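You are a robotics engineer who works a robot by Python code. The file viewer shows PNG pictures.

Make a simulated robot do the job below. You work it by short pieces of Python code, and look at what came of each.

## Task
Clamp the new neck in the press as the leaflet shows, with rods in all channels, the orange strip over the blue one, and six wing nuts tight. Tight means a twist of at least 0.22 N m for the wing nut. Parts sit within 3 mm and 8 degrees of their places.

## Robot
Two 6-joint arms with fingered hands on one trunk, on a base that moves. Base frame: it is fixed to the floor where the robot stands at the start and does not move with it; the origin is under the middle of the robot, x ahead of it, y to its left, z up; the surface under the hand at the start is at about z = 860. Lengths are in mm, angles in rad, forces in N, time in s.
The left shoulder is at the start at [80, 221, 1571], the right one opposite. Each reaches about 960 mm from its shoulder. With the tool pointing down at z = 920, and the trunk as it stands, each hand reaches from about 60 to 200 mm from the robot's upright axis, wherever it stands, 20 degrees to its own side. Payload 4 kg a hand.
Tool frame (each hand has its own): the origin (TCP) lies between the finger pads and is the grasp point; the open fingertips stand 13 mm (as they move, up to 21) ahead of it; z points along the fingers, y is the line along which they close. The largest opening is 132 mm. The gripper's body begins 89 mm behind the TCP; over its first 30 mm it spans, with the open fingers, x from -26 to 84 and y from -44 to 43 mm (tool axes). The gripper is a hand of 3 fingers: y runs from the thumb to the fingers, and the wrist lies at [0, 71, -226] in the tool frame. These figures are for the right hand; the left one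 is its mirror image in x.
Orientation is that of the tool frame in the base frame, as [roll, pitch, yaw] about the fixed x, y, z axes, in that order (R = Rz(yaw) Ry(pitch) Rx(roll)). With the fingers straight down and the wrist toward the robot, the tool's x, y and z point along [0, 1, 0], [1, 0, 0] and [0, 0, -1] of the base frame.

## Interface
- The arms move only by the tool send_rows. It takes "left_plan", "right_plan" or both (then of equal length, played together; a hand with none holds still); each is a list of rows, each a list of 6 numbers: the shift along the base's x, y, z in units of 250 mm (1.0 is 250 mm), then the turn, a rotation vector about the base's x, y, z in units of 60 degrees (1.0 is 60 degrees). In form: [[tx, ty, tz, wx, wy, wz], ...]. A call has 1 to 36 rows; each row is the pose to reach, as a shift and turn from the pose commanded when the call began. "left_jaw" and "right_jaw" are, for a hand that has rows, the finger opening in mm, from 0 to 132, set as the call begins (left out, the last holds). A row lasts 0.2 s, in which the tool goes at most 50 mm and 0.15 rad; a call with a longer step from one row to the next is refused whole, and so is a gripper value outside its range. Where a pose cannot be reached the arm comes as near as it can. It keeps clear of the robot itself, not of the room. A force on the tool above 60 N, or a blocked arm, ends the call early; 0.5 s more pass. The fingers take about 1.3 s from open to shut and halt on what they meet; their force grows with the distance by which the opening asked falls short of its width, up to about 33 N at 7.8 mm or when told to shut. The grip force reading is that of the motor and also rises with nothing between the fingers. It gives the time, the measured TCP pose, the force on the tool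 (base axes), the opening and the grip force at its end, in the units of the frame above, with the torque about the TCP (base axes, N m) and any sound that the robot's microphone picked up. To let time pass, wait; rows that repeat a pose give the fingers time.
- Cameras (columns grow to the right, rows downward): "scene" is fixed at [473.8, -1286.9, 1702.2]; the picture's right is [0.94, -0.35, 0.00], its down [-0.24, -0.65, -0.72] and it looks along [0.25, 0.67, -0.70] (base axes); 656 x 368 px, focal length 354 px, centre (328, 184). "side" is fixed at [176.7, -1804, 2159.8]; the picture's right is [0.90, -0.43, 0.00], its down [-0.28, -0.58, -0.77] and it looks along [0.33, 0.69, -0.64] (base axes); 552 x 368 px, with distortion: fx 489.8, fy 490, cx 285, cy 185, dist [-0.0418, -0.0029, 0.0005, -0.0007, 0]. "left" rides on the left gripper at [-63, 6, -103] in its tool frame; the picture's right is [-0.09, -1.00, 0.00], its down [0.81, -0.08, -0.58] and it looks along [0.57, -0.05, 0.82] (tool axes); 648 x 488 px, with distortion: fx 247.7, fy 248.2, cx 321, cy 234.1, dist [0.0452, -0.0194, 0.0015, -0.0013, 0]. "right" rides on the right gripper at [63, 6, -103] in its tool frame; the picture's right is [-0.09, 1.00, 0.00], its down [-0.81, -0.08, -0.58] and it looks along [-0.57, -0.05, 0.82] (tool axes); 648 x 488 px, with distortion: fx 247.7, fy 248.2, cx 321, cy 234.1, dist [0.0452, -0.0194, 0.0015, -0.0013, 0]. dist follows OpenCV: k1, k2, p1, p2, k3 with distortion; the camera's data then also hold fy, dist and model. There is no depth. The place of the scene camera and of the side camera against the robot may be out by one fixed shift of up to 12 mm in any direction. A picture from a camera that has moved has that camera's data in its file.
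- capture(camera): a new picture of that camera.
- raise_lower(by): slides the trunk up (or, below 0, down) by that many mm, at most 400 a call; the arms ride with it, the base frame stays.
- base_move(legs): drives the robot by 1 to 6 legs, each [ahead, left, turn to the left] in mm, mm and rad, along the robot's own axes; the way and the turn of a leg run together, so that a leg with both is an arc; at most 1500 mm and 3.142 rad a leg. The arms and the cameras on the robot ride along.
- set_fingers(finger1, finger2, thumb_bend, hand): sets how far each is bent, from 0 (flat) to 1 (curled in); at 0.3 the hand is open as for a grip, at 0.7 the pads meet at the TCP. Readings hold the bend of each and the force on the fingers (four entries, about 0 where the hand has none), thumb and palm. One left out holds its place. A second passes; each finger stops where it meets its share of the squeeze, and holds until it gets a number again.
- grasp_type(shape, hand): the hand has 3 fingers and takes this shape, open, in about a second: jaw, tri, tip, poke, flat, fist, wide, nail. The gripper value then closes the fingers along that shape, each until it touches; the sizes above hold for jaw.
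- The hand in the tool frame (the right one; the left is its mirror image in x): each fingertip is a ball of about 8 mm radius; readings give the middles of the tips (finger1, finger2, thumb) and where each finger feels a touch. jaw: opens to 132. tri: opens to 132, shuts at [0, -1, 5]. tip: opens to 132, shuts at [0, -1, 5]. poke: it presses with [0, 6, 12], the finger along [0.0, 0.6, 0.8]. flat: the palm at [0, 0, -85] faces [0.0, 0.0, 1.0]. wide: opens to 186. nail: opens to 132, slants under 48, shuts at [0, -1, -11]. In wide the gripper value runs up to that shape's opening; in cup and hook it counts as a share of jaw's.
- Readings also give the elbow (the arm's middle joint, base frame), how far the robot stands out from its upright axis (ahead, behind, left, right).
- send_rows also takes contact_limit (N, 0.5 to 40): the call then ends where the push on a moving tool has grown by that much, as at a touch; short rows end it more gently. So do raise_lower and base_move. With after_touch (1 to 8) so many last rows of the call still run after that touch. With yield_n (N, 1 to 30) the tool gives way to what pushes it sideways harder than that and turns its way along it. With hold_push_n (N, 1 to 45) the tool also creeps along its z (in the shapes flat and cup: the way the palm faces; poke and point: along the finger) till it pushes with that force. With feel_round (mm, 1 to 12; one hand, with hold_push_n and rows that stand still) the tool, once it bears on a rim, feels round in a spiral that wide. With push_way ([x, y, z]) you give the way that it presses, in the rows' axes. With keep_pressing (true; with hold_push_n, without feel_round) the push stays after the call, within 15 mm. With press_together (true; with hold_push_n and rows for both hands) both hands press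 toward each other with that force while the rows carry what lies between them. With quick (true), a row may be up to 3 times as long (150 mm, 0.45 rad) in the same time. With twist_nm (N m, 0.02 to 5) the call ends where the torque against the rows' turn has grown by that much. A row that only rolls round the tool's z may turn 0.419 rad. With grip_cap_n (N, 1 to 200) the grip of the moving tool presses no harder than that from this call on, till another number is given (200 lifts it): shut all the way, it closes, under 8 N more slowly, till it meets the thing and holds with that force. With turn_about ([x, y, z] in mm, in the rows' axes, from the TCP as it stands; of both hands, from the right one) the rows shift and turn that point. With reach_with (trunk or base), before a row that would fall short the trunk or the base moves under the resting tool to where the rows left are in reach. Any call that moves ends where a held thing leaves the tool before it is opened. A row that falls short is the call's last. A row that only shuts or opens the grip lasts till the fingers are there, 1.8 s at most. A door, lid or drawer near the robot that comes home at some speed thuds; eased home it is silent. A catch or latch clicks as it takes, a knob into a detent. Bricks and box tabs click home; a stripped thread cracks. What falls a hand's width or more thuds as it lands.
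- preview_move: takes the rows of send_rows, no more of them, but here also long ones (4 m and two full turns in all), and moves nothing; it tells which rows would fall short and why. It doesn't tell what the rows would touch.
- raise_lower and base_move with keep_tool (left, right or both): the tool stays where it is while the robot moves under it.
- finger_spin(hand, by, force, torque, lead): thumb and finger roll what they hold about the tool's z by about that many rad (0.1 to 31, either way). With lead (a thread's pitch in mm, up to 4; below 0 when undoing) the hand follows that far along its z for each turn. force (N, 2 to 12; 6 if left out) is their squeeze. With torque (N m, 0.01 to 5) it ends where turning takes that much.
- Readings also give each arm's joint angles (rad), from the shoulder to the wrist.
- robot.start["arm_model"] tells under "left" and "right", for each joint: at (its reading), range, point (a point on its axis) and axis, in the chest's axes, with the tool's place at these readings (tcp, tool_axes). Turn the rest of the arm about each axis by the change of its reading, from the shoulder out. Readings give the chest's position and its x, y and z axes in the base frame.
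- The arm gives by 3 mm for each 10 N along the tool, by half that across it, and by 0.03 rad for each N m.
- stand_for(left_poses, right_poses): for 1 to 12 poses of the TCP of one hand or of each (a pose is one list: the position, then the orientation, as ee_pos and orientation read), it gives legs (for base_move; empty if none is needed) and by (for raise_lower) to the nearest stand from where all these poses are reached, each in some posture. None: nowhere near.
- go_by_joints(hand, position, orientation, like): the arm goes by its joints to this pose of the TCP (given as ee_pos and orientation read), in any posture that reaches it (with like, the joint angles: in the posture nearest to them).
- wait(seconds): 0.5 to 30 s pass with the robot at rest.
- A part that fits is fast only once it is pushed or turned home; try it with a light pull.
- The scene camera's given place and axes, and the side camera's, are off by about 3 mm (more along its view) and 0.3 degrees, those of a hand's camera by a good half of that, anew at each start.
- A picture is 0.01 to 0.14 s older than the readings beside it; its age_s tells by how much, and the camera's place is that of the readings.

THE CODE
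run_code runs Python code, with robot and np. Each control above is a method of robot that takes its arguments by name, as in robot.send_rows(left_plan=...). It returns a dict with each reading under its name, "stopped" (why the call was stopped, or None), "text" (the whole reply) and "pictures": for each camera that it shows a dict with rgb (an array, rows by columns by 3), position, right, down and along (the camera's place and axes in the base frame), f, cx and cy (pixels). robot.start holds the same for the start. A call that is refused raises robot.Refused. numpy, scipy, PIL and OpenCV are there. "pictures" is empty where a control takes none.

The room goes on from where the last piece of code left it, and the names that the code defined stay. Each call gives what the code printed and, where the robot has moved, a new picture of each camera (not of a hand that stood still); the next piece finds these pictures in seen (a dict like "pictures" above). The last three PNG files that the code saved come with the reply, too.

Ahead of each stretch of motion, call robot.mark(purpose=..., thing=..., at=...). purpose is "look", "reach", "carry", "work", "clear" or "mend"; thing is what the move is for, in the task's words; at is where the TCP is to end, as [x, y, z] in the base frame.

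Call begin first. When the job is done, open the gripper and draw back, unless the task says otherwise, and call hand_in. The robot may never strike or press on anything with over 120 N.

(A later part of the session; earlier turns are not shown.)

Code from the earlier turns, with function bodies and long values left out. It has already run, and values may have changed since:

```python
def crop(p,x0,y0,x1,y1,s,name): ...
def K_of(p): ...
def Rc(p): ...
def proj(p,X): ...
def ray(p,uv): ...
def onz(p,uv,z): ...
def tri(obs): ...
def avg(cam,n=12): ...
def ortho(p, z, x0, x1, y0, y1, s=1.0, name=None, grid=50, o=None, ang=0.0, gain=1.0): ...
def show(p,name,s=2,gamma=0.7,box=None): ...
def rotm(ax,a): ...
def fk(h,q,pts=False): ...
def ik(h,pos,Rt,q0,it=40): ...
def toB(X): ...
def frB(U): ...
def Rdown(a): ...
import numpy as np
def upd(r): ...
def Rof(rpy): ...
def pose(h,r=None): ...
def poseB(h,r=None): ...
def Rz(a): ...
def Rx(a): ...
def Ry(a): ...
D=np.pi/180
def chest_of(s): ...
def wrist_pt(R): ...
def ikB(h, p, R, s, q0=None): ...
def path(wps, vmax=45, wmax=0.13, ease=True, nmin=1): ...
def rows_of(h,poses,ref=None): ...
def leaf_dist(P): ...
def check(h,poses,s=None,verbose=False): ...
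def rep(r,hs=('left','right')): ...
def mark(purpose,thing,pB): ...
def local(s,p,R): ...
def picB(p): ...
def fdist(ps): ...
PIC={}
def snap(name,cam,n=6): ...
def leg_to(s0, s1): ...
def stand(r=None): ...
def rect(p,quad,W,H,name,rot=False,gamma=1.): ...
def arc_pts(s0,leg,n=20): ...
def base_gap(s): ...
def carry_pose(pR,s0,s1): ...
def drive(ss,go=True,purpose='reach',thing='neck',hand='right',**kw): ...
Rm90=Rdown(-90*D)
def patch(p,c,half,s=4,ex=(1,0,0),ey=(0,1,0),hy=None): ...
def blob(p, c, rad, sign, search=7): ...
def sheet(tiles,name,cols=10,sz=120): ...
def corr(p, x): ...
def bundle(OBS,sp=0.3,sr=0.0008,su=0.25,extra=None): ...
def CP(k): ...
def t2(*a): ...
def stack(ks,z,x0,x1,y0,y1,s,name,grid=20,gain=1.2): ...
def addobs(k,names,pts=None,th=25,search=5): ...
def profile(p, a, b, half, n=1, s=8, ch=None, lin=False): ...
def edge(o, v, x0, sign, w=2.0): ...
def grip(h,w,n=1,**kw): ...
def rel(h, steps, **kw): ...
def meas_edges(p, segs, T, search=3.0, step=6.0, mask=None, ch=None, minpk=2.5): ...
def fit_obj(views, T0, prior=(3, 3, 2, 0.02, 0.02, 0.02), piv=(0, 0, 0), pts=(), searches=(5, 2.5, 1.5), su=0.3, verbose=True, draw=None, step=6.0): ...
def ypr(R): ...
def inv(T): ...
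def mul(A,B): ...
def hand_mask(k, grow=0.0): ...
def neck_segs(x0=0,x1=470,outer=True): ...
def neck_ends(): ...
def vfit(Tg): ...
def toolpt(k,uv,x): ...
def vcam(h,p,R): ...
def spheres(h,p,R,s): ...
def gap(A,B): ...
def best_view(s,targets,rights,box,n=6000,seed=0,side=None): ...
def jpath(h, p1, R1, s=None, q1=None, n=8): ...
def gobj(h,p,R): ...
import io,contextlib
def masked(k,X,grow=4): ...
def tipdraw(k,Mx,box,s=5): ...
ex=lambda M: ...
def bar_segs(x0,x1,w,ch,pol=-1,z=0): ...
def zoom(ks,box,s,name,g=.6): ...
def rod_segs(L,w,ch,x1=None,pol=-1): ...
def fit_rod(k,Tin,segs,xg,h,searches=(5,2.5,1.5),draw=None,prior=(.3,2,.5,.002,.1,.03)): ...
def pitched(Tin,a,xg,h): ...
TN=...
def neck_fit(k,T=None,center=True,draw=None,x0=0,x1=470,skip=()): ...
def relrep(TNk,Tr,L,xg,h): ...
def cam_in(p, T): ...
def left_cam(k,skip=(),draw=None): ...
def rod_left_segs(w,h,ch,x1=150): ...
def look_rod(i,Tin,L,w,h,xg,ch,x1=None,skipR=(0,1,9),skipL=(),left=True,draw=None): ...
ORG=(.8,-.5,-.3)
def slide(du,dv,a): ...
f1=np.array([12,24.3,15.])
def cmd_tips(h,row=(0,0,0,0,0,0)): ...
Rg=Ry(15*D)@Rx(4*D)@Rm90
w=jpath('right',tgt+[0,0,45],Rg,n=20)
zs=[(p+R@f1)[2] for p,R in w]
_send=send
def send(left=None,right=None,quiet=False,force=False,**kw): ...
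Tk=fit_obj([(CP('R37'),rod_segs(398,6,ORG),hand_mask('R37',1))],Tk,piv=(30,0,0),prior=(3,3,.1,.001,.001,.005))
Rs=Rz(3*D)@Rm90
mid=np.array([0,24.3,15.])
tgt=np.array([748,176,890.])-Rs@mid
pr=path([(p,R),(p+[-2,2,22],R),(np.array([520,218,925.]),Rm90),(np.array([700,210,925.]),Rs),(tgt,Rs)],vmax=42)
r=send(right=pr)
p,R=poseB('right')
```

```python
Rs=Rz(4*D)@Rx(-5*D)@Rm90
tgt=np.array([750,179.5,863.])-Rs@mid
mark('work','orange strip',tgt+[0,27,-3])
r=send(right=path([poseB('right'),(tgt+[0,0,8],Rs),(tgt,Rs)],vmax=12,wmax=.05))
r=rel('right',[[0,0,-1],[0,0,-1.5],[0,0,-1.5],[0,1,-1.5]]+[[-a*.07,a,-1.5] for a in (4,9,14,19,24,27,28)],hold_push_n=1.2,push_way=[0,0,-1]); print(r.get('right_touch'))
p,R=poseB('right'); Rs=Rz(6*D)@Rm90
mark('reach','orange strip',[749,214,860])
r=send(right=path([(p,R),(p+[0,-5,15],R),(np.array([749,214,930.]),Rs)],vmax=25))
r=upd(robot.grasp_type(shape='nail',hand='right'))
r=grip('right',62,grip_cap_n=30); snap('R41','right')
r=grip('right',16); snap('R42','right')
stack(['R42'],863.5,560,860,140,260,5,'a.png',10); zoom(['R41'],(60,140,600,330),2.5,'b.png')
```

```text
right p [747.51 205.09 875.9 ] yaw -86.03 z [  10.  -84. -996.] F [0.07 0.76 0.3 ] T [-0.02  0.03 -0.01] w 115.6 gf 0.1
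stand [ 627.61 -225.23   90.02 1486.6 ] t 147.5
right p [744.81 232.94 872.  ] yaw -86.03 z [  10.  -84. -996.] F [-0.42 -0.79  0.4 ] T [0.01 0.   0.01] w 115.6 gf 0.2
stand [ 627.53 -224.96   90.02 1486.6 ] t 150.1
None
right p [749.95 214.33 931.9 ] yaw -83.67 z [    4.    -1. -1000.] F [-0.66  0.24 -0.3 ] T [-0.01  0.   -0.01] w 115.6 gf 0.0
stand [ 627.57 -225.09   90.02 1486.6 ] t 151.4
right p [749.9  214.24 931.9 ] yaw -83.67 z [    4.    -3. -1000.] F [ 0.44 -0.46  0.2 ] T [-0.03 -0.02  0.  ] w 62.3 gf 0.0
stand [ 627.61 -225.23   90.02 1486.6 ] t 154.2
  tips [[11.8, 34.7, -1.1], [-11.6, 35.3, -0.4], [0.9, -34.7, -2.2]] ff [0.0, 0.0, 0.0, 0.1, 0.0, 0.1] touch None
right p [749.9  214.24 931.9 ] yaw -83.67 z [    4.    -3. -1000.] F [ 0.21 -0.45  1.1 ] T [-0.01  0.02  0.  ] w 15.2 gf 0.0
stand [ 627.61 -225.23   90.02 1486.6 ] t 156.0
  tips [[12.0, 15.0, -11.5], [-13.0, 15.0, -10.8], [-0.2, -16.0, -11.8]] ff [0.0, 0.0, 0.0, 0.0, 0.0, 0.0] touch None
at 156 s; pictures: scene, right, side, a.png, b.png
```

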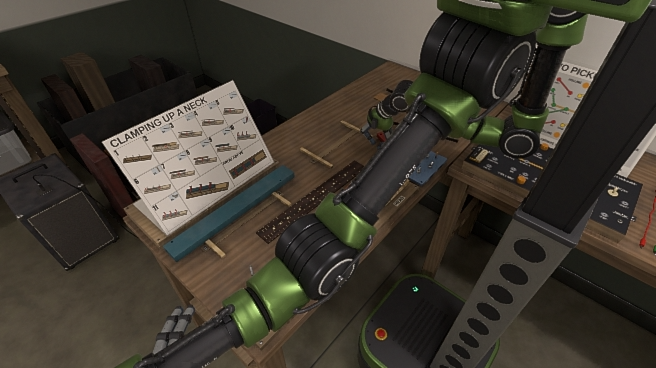

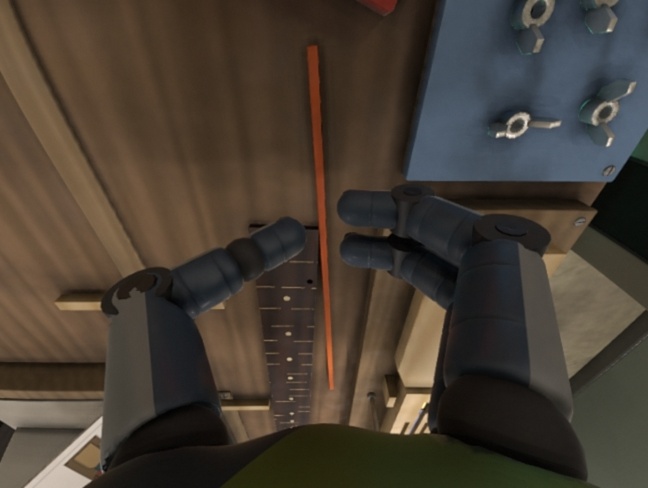

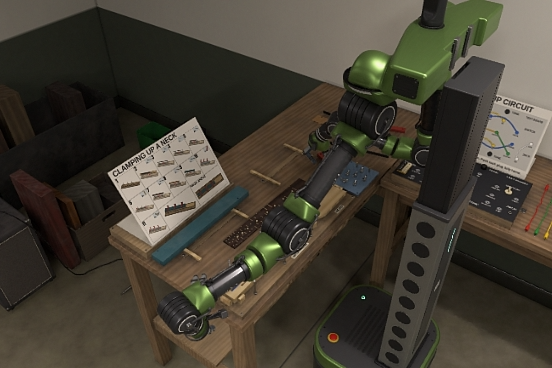

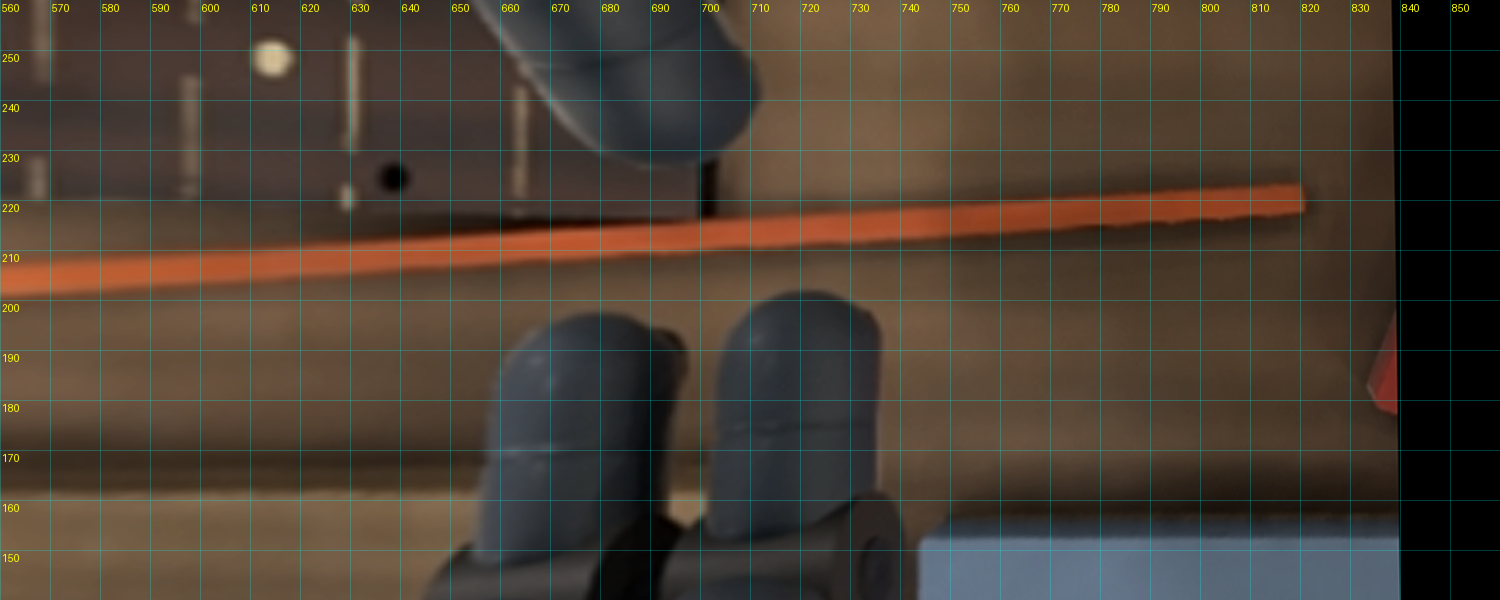

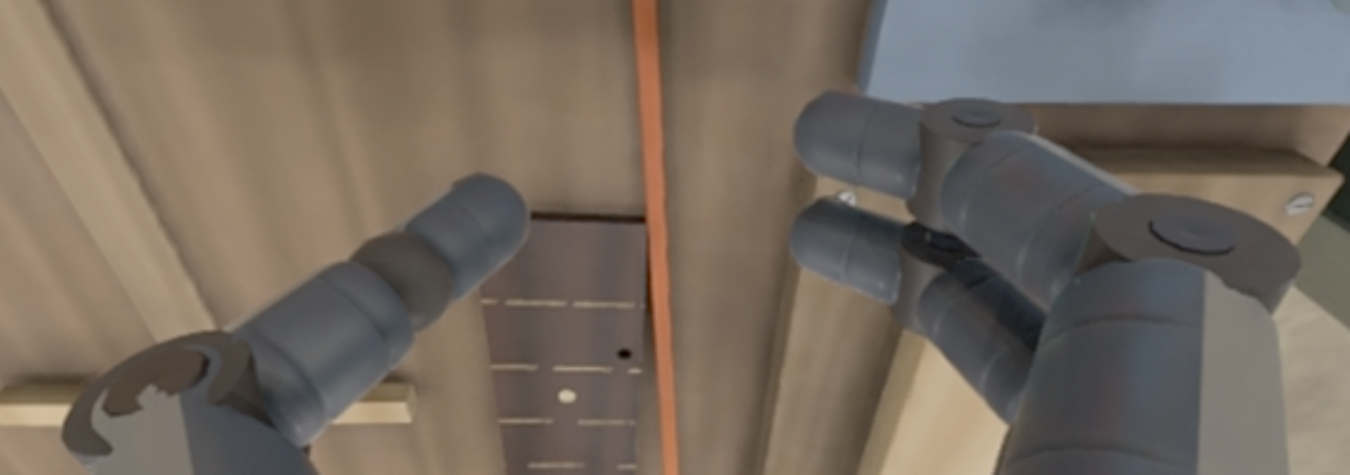

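```python
Rk=Rz(3.65*D); T0=(np.array([821,220.4,863.3])-Rk@[398,0,0],Rk)
OS=rod_segs(398,6,ORG)
Tk=fit_obj([(CP('R42'),OS+[([398,-2,0],[398,2,0],[1,0,0],-1,ORG)],hand_mask('R42',3))],T0,piv=(320,0,0),prior=(3,3,.1,.001,.001,.02)); print(Tk[0],ypr(Tk[1]))
XG=320.; c=Tk[0]+Tk[1]@[XG,0,0]; Rg=Rz(ypr(Tk[1])[0]*D)@Rm90; g=np.array([c[0],c[1]-0.3,862.]); print(g)
r=send(right=path([poseB('right'),(g+[0,0,12],Rg),(g,Rg)],vmax=20))
snap('R43','right')
Tk2=fit_obj([(CP('R43'),OS,hand_mask('R43',3))],Tk,piv=(320,0,0),prior=(3,3,.1,.001,.001,.02)); Ti=mul(inv(poseB('right')),Tk2); print('in tool',Ti[0]+Ti[1]@[XG,0,0],ypr(Ti[1]))
dy=(Ti[0]+Ti[1]@[XG,0,0])[1]+0.3
r=rel('right',[[0,-dy,-2]]+[[0,-dy,-3]]*5,hold_push_n=3,push_way=[0,0,-1],keep_pressing=True); print(r['right_fingertips'],r.get('right_touch'),r['right_finger forces'])
snap('R44','right')
```

```text
seg res px 0:-0.08(56) 1:-0.09(46) 2:-0.75(1) 3:-0.04(1) | mad 0.10
  dx [-0.13  0.12  0.  ] drot deg [ 0.    0.01 -0.06]
[423.65 195.53 863.34] [3.59 0.01 0.  ]
[743.02 215.24 862.  ]
right p [742.86 213.36 860.6 ] yaw -86.42 z [   -6.     7. -1000.] F [-0.24 -0.44 -0.4 ] T [ 0.02 -0.01  0.03] w 15.6 gf 0.0
stand [ 627.61 -225.23   90.02 1486.6 ] t 157.5
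  seg res px 0:0.01(64) 1:0.00(59) | mad 0.09
  dx [ 0.   -0.86 -0.  ] drot deg [-0.    0.    0.01]
in tool [ 0.29 -1.34 -2.69] [ -0.01   0.34 179.56]
right p [742.21 214.27 858.4 ] yaw -86.42 z [   -7.    11. -1000.] F [ 0.78 -1.09  4.5 ] T [ 0.08  0.02 -0.03] w 15.7 gf 0.1
stand [ 628.23 -225.56   90.02 1485.  ] t 159.0
  meanF [-0.04 -0.03  4.5 ]
[[12.0, 15.8, -10.8], [-12.9, 15.3, -11.1], [-0.3, -17.2, -11.3]] [None, None, [2.0, -14.4, -2.5]] [0.1, 0.0, 0.0, 0.0, 4.4, 0.0]
at 159 s; pictures: scene, right, side
```

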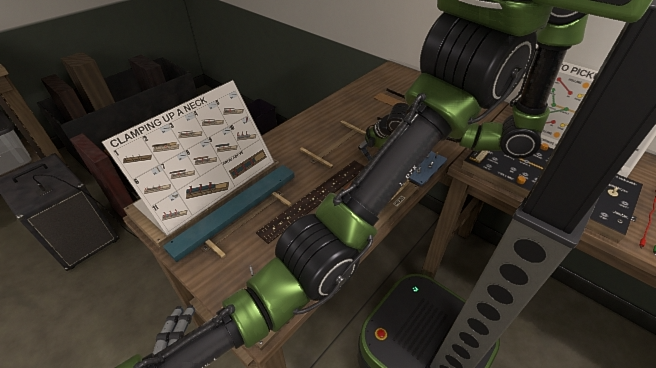

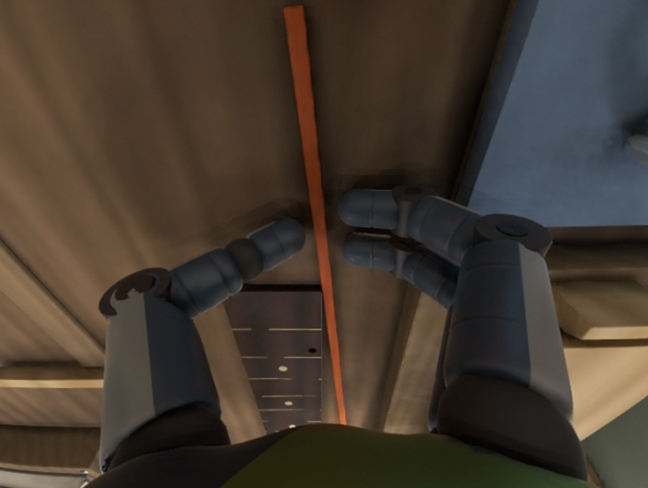

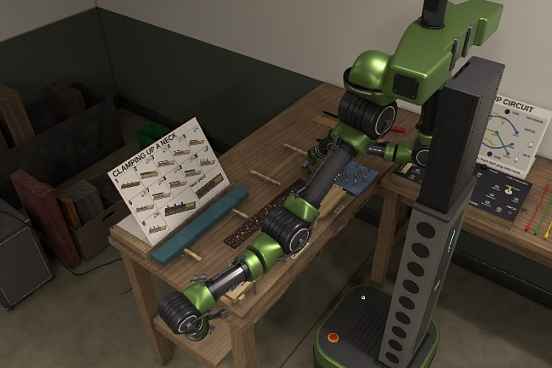

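```python
r=rel('right',[[0,0,0,1.5*D,0,0]]*2,hold_push_n=3,push_way=[0,0,-1],keep_pressing=True); print(r['right_fingertips'],r.get('right_touch'),r['right_finger forces'])
r=grip('right',0,n=8,grip_cap_n=5,hold_push_n=3,push_way=[0,0,-1])
snap('R45','right'); zoom(['R44','R45'],(250,0,400,430),2.5,'a.png')
```

```text
right p [742.2  214.04 858.8 ] yaw -86.48 z [   -4.    27. -1000.] F [-0.  -1.7  4.2] T [ 0.07  0.04 -0.02] w 15.2 gf 0.1
stand [ 628.23 -225.56   90.02 1485.  ] t 159.7
[[12.0, 15.8, -10.8], [-12.9, 15.3, -11.1], [-0.3, -17.2, -11.3]] [None, None, [0.5, -14.9, -0.7]] [0.1, 0.0, 0.0, 0.0, 3.5, 0.0]
right p [742.21 214.27 858.9 ] yaw -86.47 z [   -2.    27. -1000.] F [-0.22  0.01  2.9 ] T [ 0.    0.02 -0.01] w 0.0 gf 5.0
stand [ 628.37 -225.29   90.02 1485.  ] t 161.8
  tips [[12.2, 7.2, -11.5], [-11.5, 6.8, -10.9], [-0.6, -7.1, -12.5]] ff [2.5, 2.6, 0.0, 0.1, 5.3, 0.0] touch [[10.8, 2.0, -4.0], [-13.0, 1.4, -3.9], [0.0, -4.8, -3.8]]
at 162 s; pictures: scene, right, side, a.png
```

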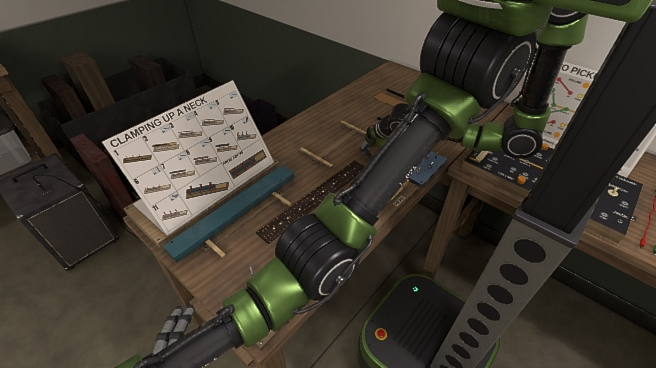

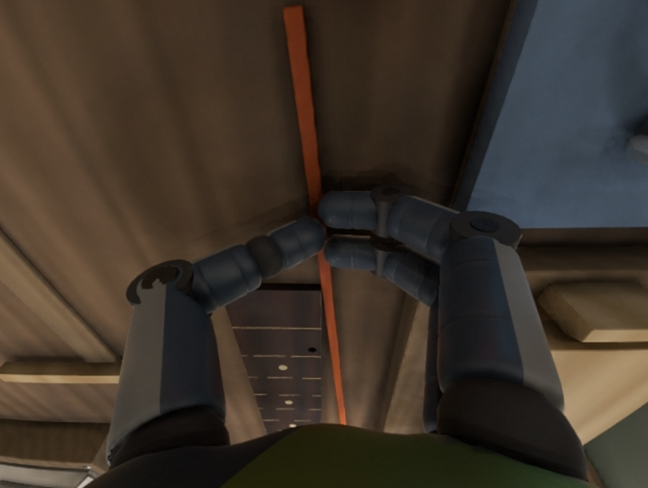

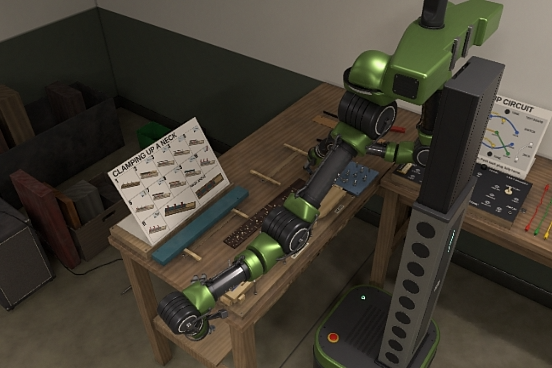

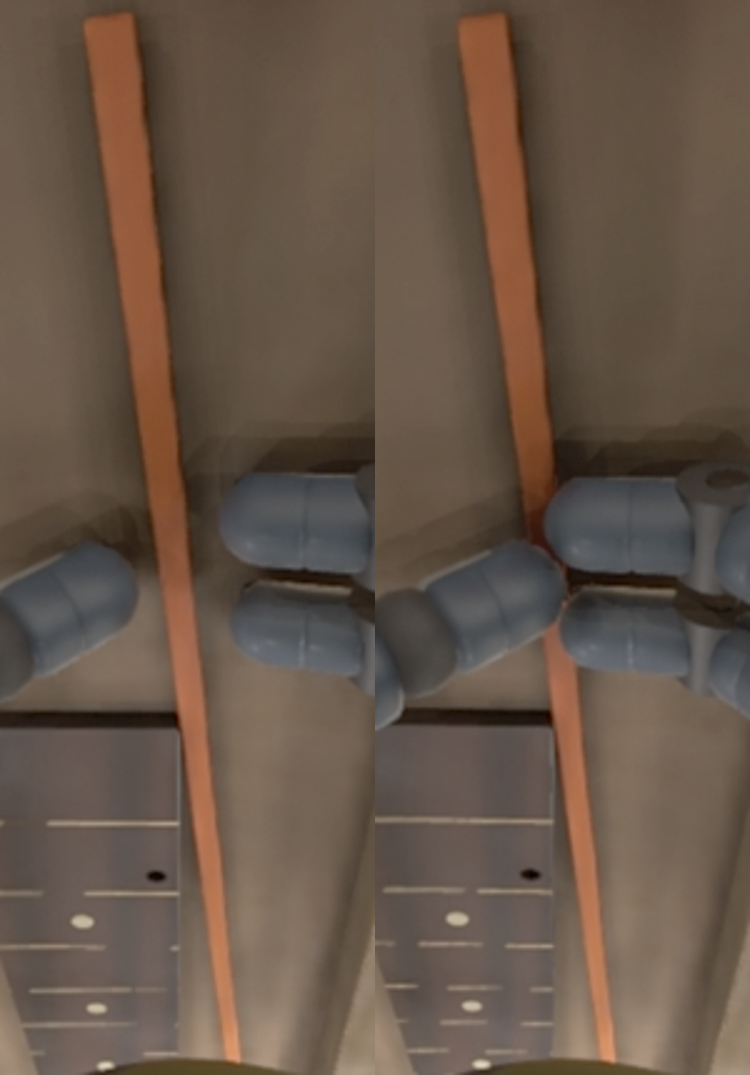

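```python
mark('carry','orange strip',[388,90,912])
r=rel('right',[[0,0,k] for k in (3,9,17,25,32,36)]); print(r['right_fingertips'],r.get('right_touch'),r['right_finger forces'])
snap('R46','right'); zoom(['R45','R46'],(250,0,400,430),2.5,'a.png')
```

```text
right p [742.75 214.43 892.9 ] yaw -86.59 z [   -3.    24. -1000.] F [-0.32 -0.17 -0.8 ] T [ 0.   -0.04  0.04] w 0.0 gf 4.8
stand [ 628.19 -225.2    90.02 1485.7 ] t 163.6
[[12.2, 7.2, -11.5], [-11.5, 6.8, -10.9], [-0.6, -7.1, -12.5]] [[10.8, 1.2, -4.0], [-12.3, 2.1, -2.8], [-0.2, -5.0, -3.0]] [2.0, 1.8, 0.1, 0.1, 4.1, 0.0]
at 164 s; pictures: scene, right, side, a.png
```

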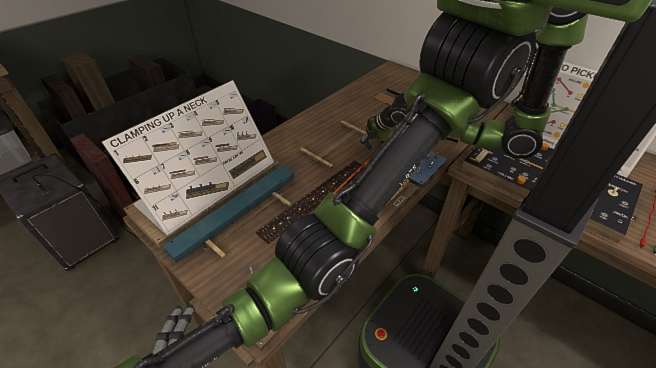

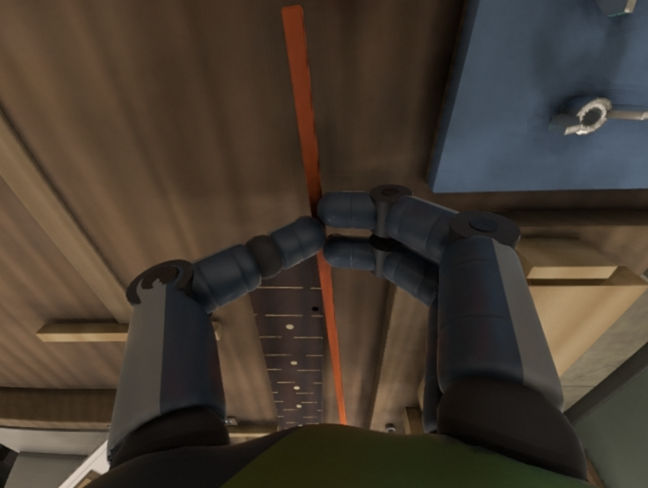

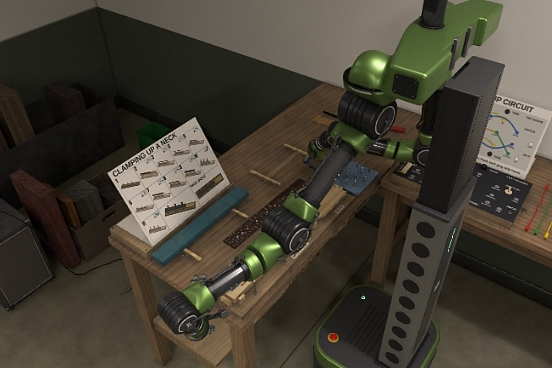

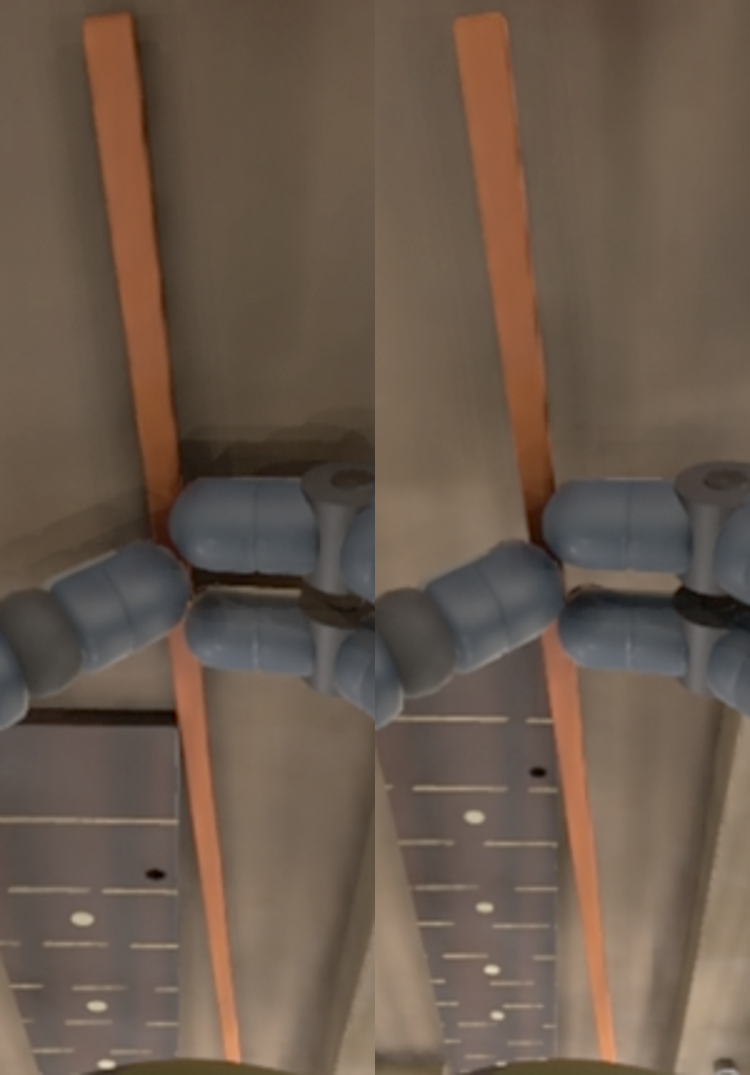

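```python
OS=bar_segs(3,396,6,ORG)+[([398,-2,0],[398,2,0],[1,0,0],-1,ORG)]
T45,Tin=fit_rod('R45',Ti,OS,XG,3,prior=(2,2,3,.002,.003,.03)); print('in hand',Tin[0]+Tin[1]@[XG,0,0],ypr(Tin[1]))
T46,Tin=fit_rod('R46',Tin,OS,XG,3,prior=(1,2,1,.002,.05,.03)); print('in hand',Tin[0]+Tin[1]@[XG,0,0],ypr(Tin[1]),T46[0])
Tt=mul(TN,(np.array([21.5,0,22.]),Ry(-1.2*D))); G=mul(Tt,inv(Tin)); print(G[0],ypr(G[1]))
p,R=poseB('right')
pr=path([(p,R),(np.array([728,205,975.]),G[1]),(np.array([640,165,1010.]),G[1]),(np.array([440,100,1005.]),G[1]),(np.array([G[0][0]+2,G[0][1],975]),G[1]),G],vmax=35)
print([np.round(mul(x,Tin)[0]).tolist() for x in pr])
r=send(right=pr)
snap('R47','right',10);snap('L47','left',10)
zoom(['R47'],(270,0,390,430),2.5,'a.png'); show(PIC['L47'],'c.png',5,0.8,(270,0,450,160))
```

```text
seg res px 0:-0.00(56) 1:-0.02(52) 2:-0.03(1) | mad 0.09
  dx [ 0.68 -0.28  0.45] drot deg [ 0.    0.01 -0.03]
in hand [ 0.96 -1.06 -3.15] [  0.01   0.33 179.57]
  seg res px 0:-0.13(57) 1:-0.20(54) | mad 0.16
  dx [-0.02  0.97  1.19] drot deg [ 0.   -1.11  0.24]
in hand [ 0.9  -2.04 -4.33] [ -0.24   1.44 179.56] [424.27 196.24 889.86]
[387.72  88.4  934.97] [  -0.14    0.25 -179.56]
[[424.0, 199.0, 905.0], [420.0, 203.0, 935.0], [411.0, 206.0, 968.0], [388.0, 196.0, 990.0], [359.0, 183.0, 1001.0], [328.0, 169.0, 1007.0], [296.0, 157.0, 1008.0], [263.0, 145.0, 1007.0], [231.0, 134.0, 1007.0], [198.0, 124.0, 1006.0], [165.0, 114.0, 1005.0], [132.0, 104.0, 1003.0], [99.0, 96.0, 997.0], [72.0, 90.0, 977.0], [69.0, 90.0, 948.0], [69.0, 90.0, 933.0]]
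right p [389.43  88.17 934.8 ] yaw -90.09 z [   -6.    14. -1000.] F [0.64 0.56 0.5 ] T [ 0.   -0.06 -0.01] w 0.0 gf 5.2
stand [ 627.27 -224.82   90.02 1486.3 ] t 167.3
at 167 s; pictures: scene, right, side, a.png, c.png
```

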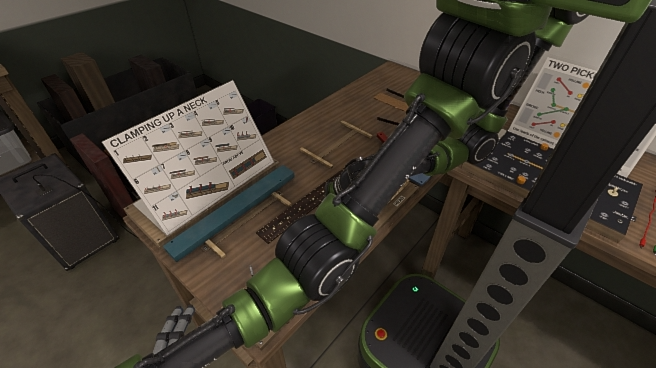

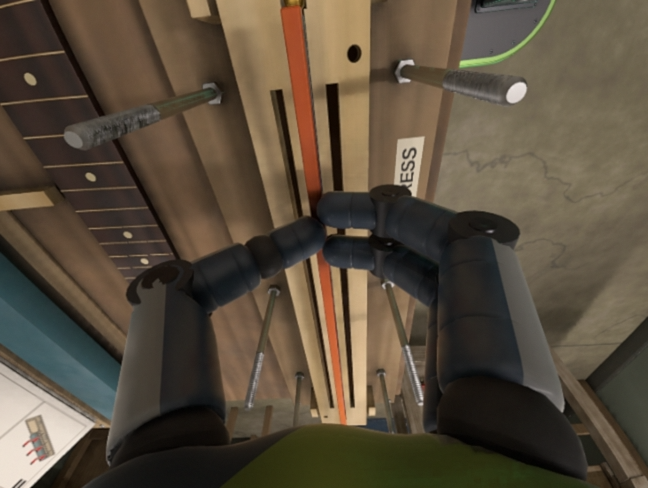

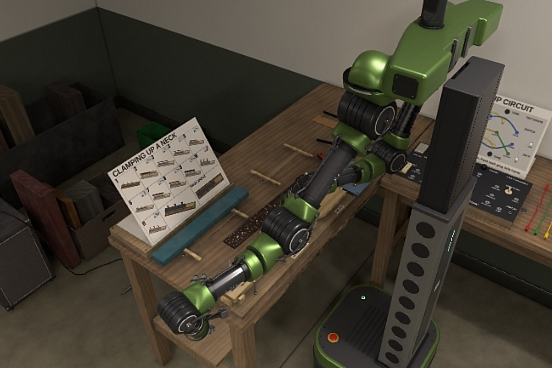

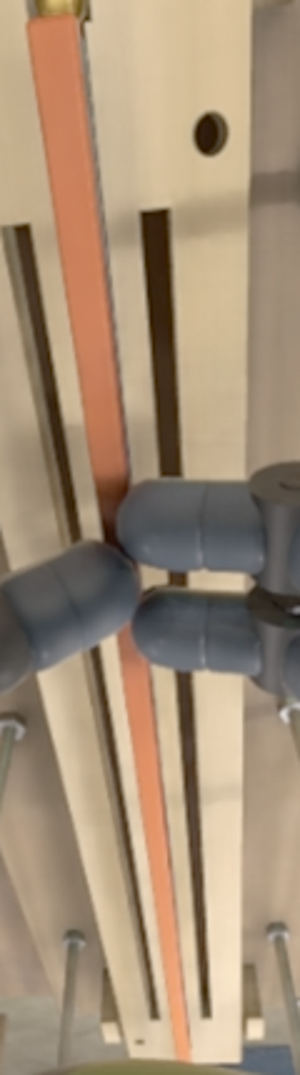

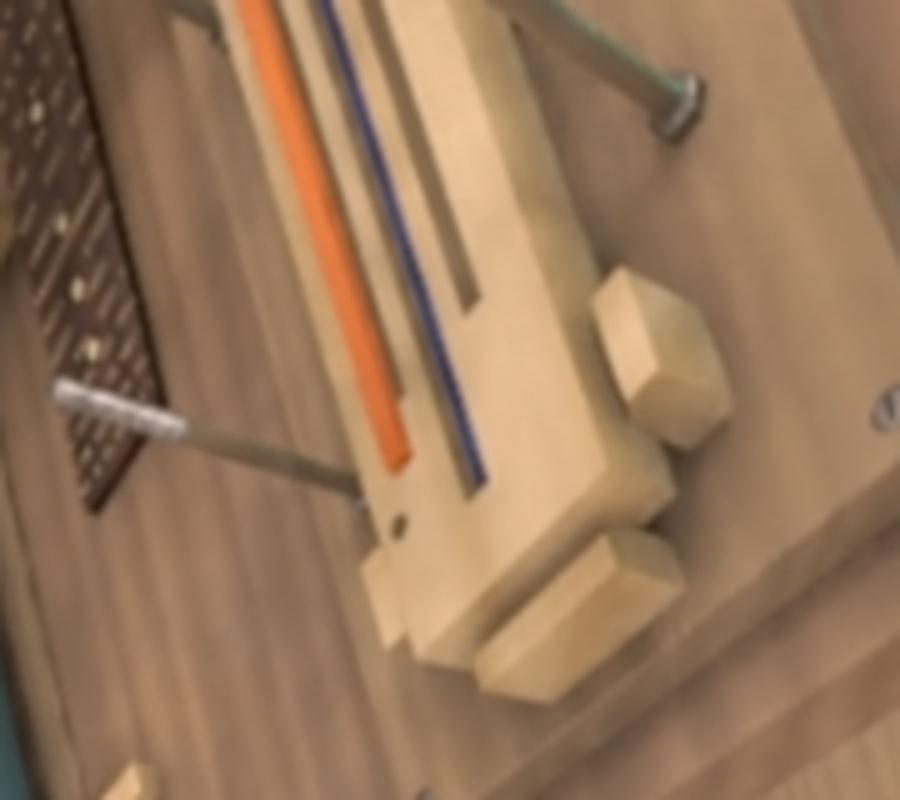

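```python
def neck_fit(k,T=None,draw=None,x0=0,x1=470,skip=(),hole=True,extra=()):
    sg=neck_segs(x0,x1)+neck_ends(); sg=[g for i,g in enumerate(sg) if i not in skip]+list(extra)
    with contextlib.redirect_stdout(io.StringIO()) as f:
        T=fit_obj([(CP(k),sg,hand_mask(k,3))],T or TN,piv=(265,0,0),prior=(3,3,2,.006,.006,.01),searches=(4,2,1.5),draw=draw)
    print(f.getvalue().split('\n')[0]); return T
def look_rod(i,Tin,L,w,h,xg,ch,sg=None,skipR=(0,1,9),skipL=(),left=True,draw=None,pol=-1,zp=1.):
    kr,kl='R%d'%i,'L%d'%i
    if kr not in PIC: snap(kr,'right',10); snap(kl,'left',10)
    sg=sg or rod_segs(L,w,ch); Nk=neck_fit(kr,skip=skipR); G=mul(inv(Nk),poseB('right',PIC[kr]['st']))
    V=[(cam_in(CP(kr),Nk),sg,hand_mask(kr,3))]
    if left:
        pl_,_=left_cam(kl,skipL); ls=[(a,b,c,pol,e) for a,b,c,d,e in rod_left_segs(w,h,ch)]
        V+=[(pl_,ls,hand_mask(kl,3))]
    Q=fit_obj(V,mul(G,Tin),piv=(xg,0,-h/2),prior=(1.5,2,zp,.002,.05,.03),searches=(4,2.5,1.5),draw=draw); relrep((np.zeros(3),np.eye(3)),Q,L,xg,h)
    return Q,mul(inv(G),Q),G
Q,Tin,G=look_rod(47,Tin,398,6,3,XG,ORG,OS,skipL=(0,1,2,3,6,10),draw='a.png'); print(Tin[0]+Tin[1]@[XG,0,0],ypr(Tin[1]))
```

```text
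seg res px 0:-0.33(41) 1:-0.33(40) 2:-0.21(35) 3:0.03(34) 4:0.03(57) 5:-0.09(47) 7:-0.04(1) 8:0.04(1) 9:-0.05(1) 10:0.01(1) | mad 0.13
  seg res px 0:-0.20(14) 1:-0.07(13) 2:-0.07(22) 3:-0.00(12) 4:-0.23(1) 5:-0.62(1) 6:0.35(1) | mad 0.08
  seg res px 0:0.21(52) 1:0.17(49) | mad 0.19
  seg res px 0:0.35(14) 1:0.30(13) 3:-0.48(1) | mad 0.34
  dx [-0.61 -1.68 -1.1 ] drot deg [-0.    0.86 -0.07]
rod bottom in neck frame: left [21.66 -1.32 23.27] grip [341.66  -1.29  25.08] right [419.66  -1.28  25.52] ypr [ 0.01 -0.32  0.42]
[ 0.35 -0.35 -3.22] [ -0.16   0.57 179.56]
at 167 s; pictures: a.png
```

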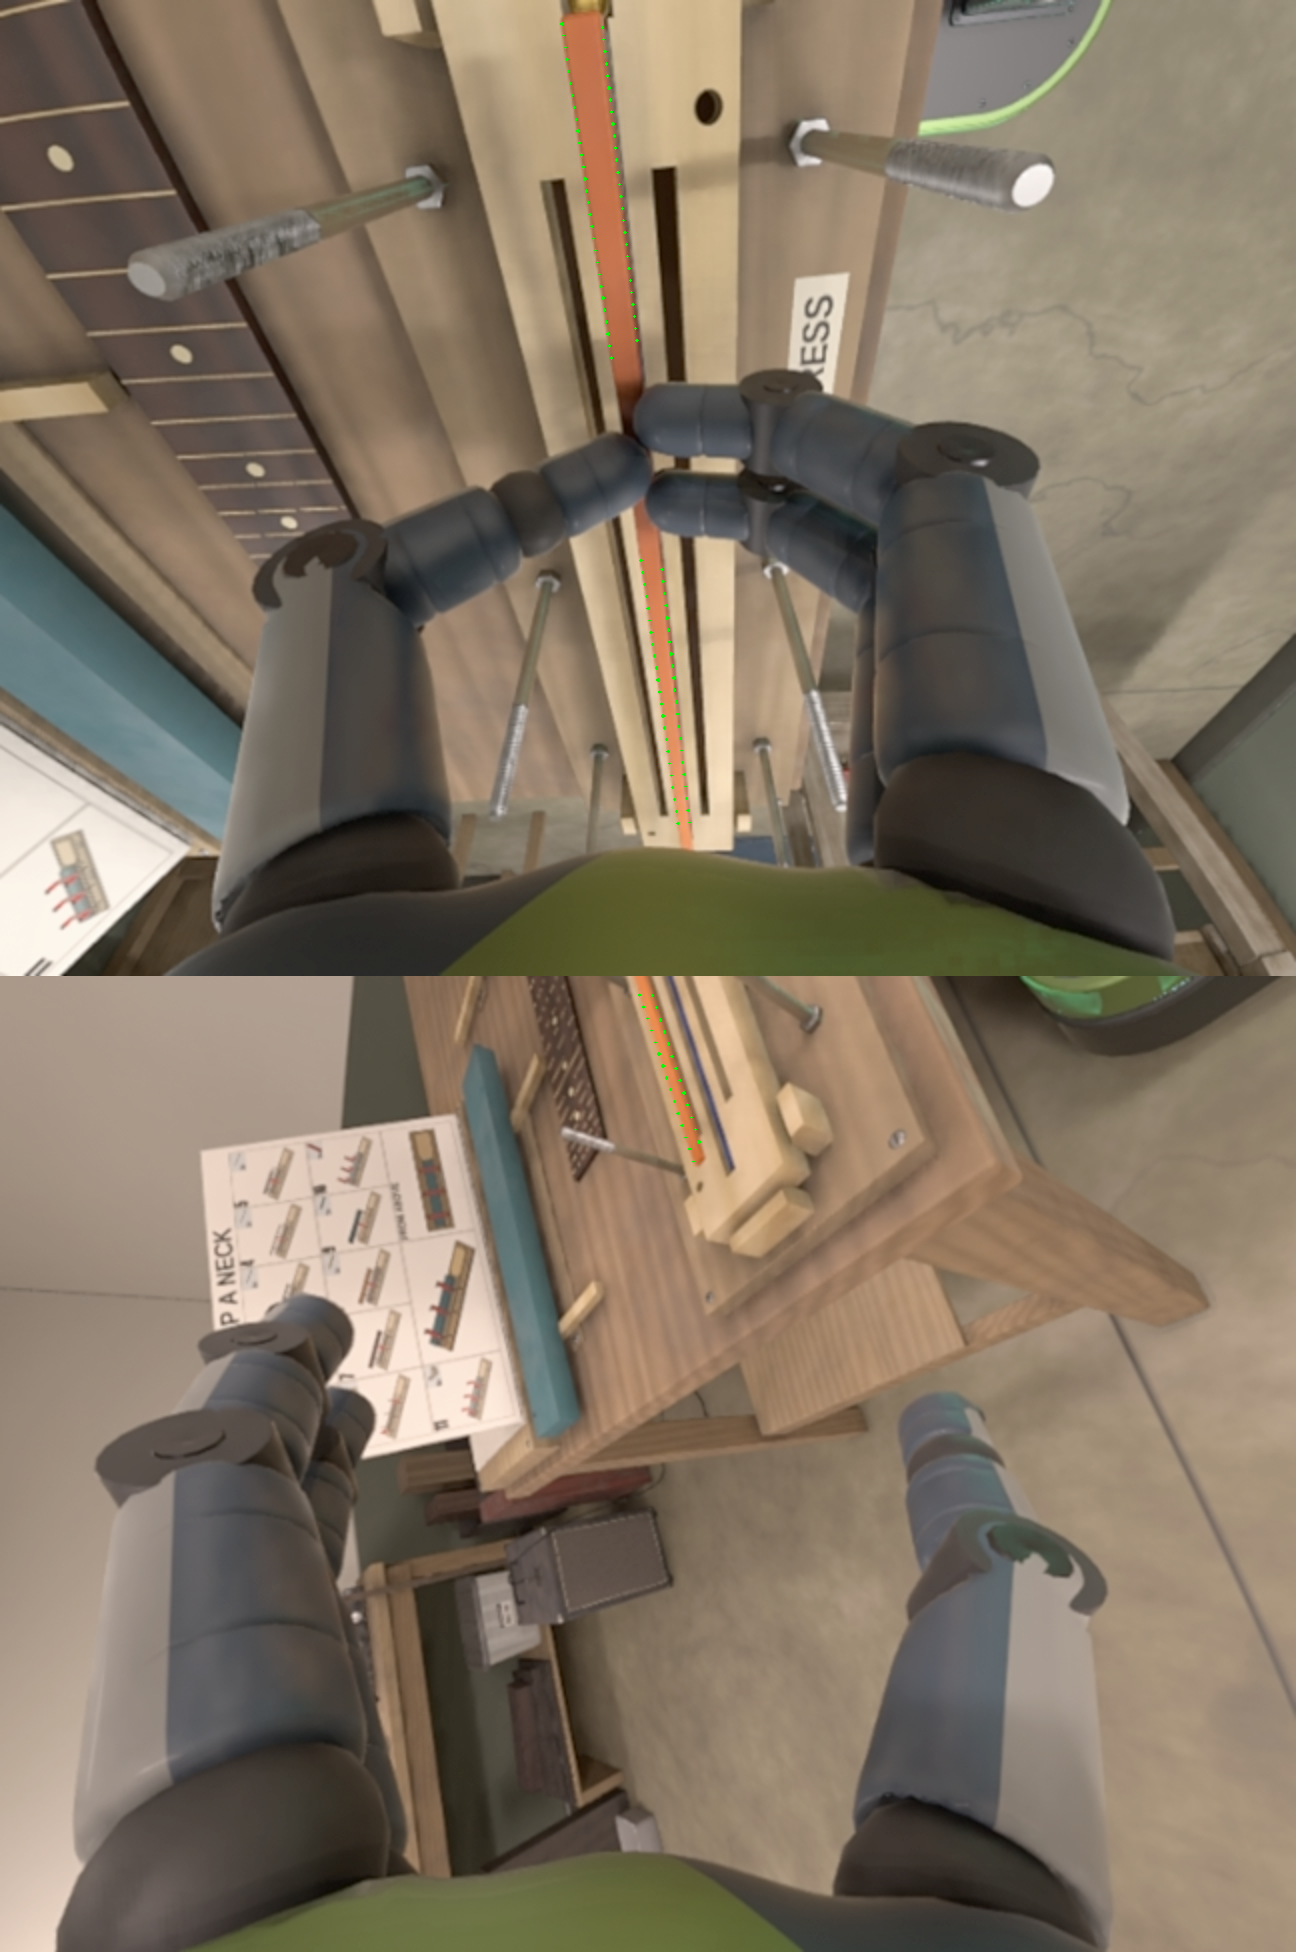

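```python
r=rel('right',[np.array([-.3,1.3,-19,0,-.3*D,0])*k for k in (.2,.5,.8,1,1)])
Q,Tin,G=look_rod(48,Tin,398,6,3,XG,ORG,OS,skipL=(0,1,6,10))
zoom(['R47','R48'],(270,0,390,430),2.5,'a.png'); show(PIC['L48'],'c.png',5,0.8,(300,20,430,150))
```

```text
right p [387.14  89.39 915.7 ] yaw -90.09 z [   -4.    12. -1000.] F [0.78 0.61 0.3 ] T [-0.03 -0.02 -0.01] w 0.0 gf 5.2
stand [ 626.95 -224.76   90.02 1486.3 ] t 168.5
  seg res px 0:-0.25(42) 1:-0.47(42) 2:-0.31(35) 3:-0.13(35) 4:0.02(58) 5:-0.01(47) 9:-0.04(1) 10:0.01(1) | mad 0.16
  seg res px 0:-0.01(19) 1:-0.13(18) 2:-0.24(14) 3:-0.01(13) 4:-0.01(22) 5:0.04(12) 6:-0.50(1) 7:-0.53(1) 8:0.25(1) | mad 0.08
  seg res px 0:-0.07(52) 1:-0.10(51) | mad 0.14
  seg res px 0:0.15(15) 1:0.24(15) 2:-0.05(1) 3:-0.18(1) | mad 0.18
  dx [-0.41  1.47  1.08] drot deg [ 0.   -0.16 -0.07]
rod bottom in neck frame: left [18.95  0.96  3.54] grip [338.94   0.74   6.76] right [416.93   0.68   7.54] ypr [-0.04 -0.58  0.24]
at 169 s; pictures: scene, right, side, a.png, c.png
```

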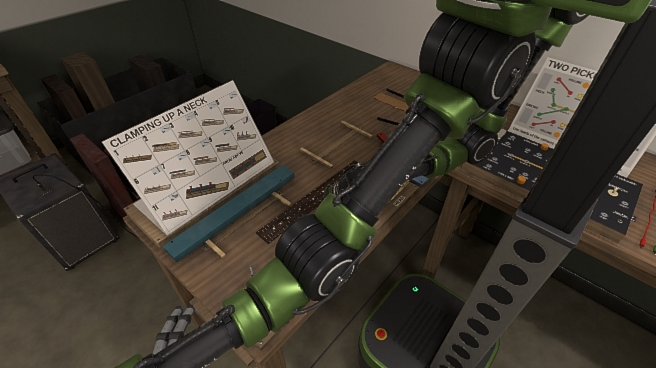

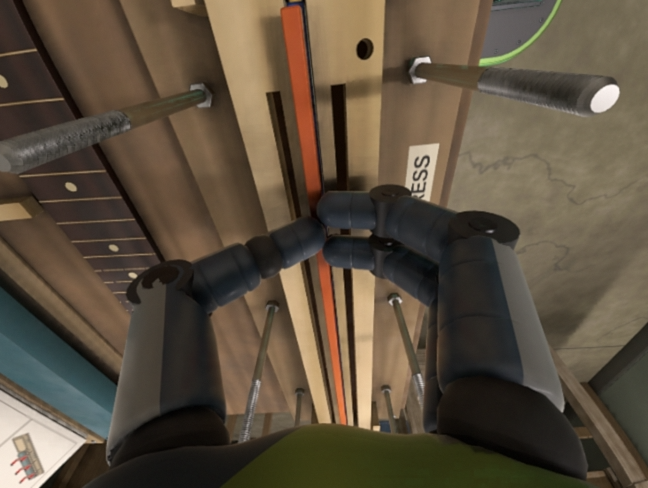

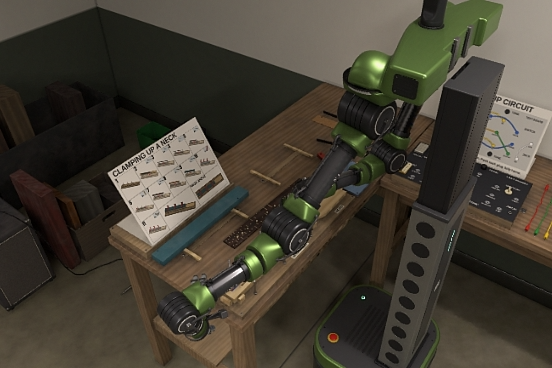

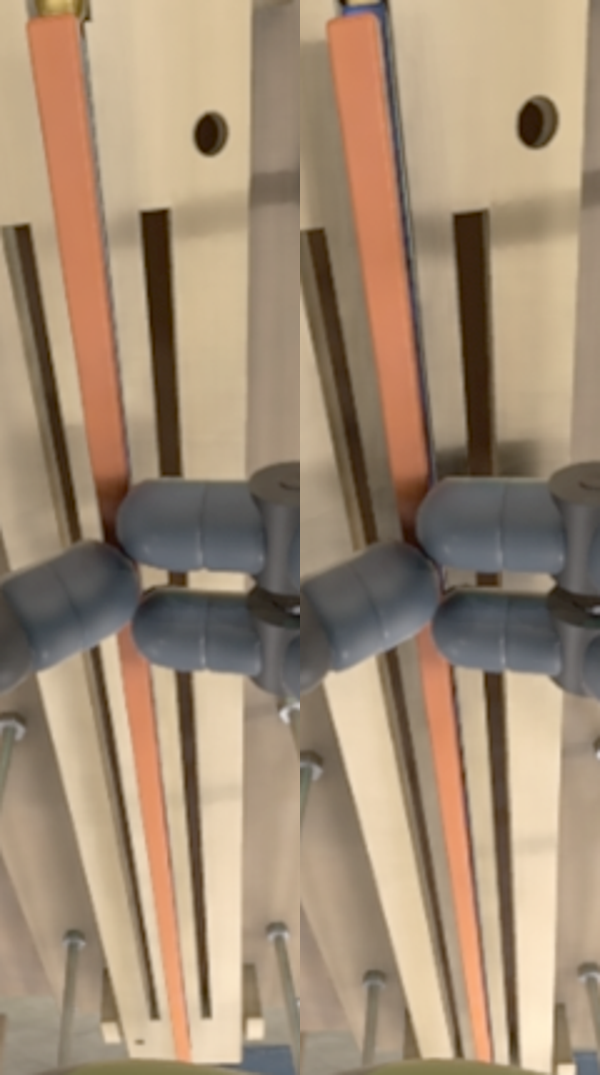

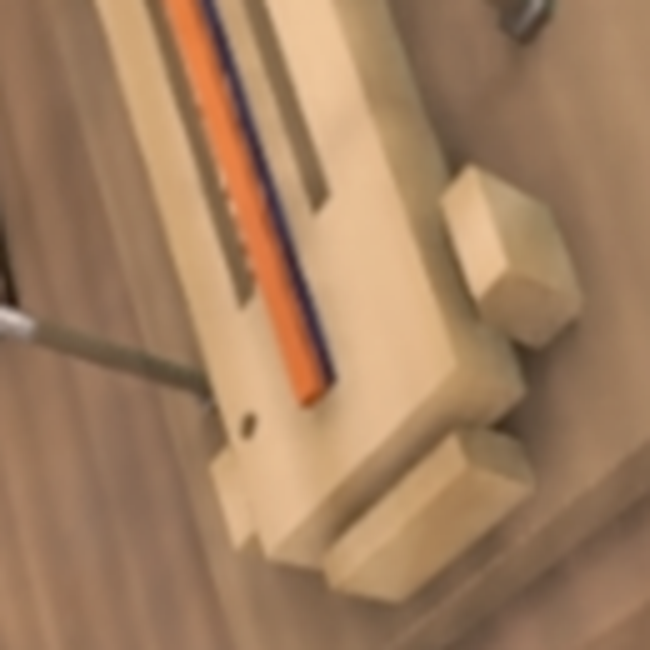

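```python
r=rel('right',[[1.5,-.6,-1],[2,-.8,-2.2],[2,-.8,-3.7],[2,-.8,-5.2],[2,-.8,-5.2]])
Q,Tin,G=look_rod(49,Tin,398,6,3,XG,ORG,OS,skipL=(0,1,6,10))
zoom(['R48','R49'],(270,0,390,430),2.5,'a.png'); zoom(['L48','L49'],(300,20,430,150),5,'c.png',.8)
```

```text
right p [389.68  87.35 911.7 ] yaw -90.09 z [   -6.    12. -1000.] F [-0.01 -0.45 -0.4 ] T [-0.01  0.03 -0.01] w 0.0 gf 4.8
stand [ 626.95 -224.76   90.02 1486.3 ] t 169.7
  seg res px 0:-0.28(42) 1:-0.45(41) 2:-0.30(35) 3:-0.13(34) 4:0.02(59) 5:-0.01(48) 9:0.00(1) 10:-0.05(1) | mad 0.17
  seg res px 0:0.01(19) 1:-0.11(18) 2:-0.23(14) 3:-0.01(13) 4:-0.02(22) 5:0.03(12) 6:-0.36(1) 7:-0.55(1) 8:0.27(1) | mad 0.07
  seg res px 0:0.09(53) 1:0.12(51) 2:-0.00(1) | mad 0.11
  seg res px 0:0.29(15) 1:0.44(15) 2:-0.39(1) 3:0.67(1) | mad 0.40
  dx [ 0.03  0.38 -0.38] drot deg [-0.    0.32 -0.03]
rod bottom in neck frame: left [20.95  0.69  1.56] grip [340.95   0.27   2.36] right [418.95   0.17   2.56] ypr [-0.07 -0.14  0.26]
at 170 s; pictures: scene, right, side, a.png, c.png
```

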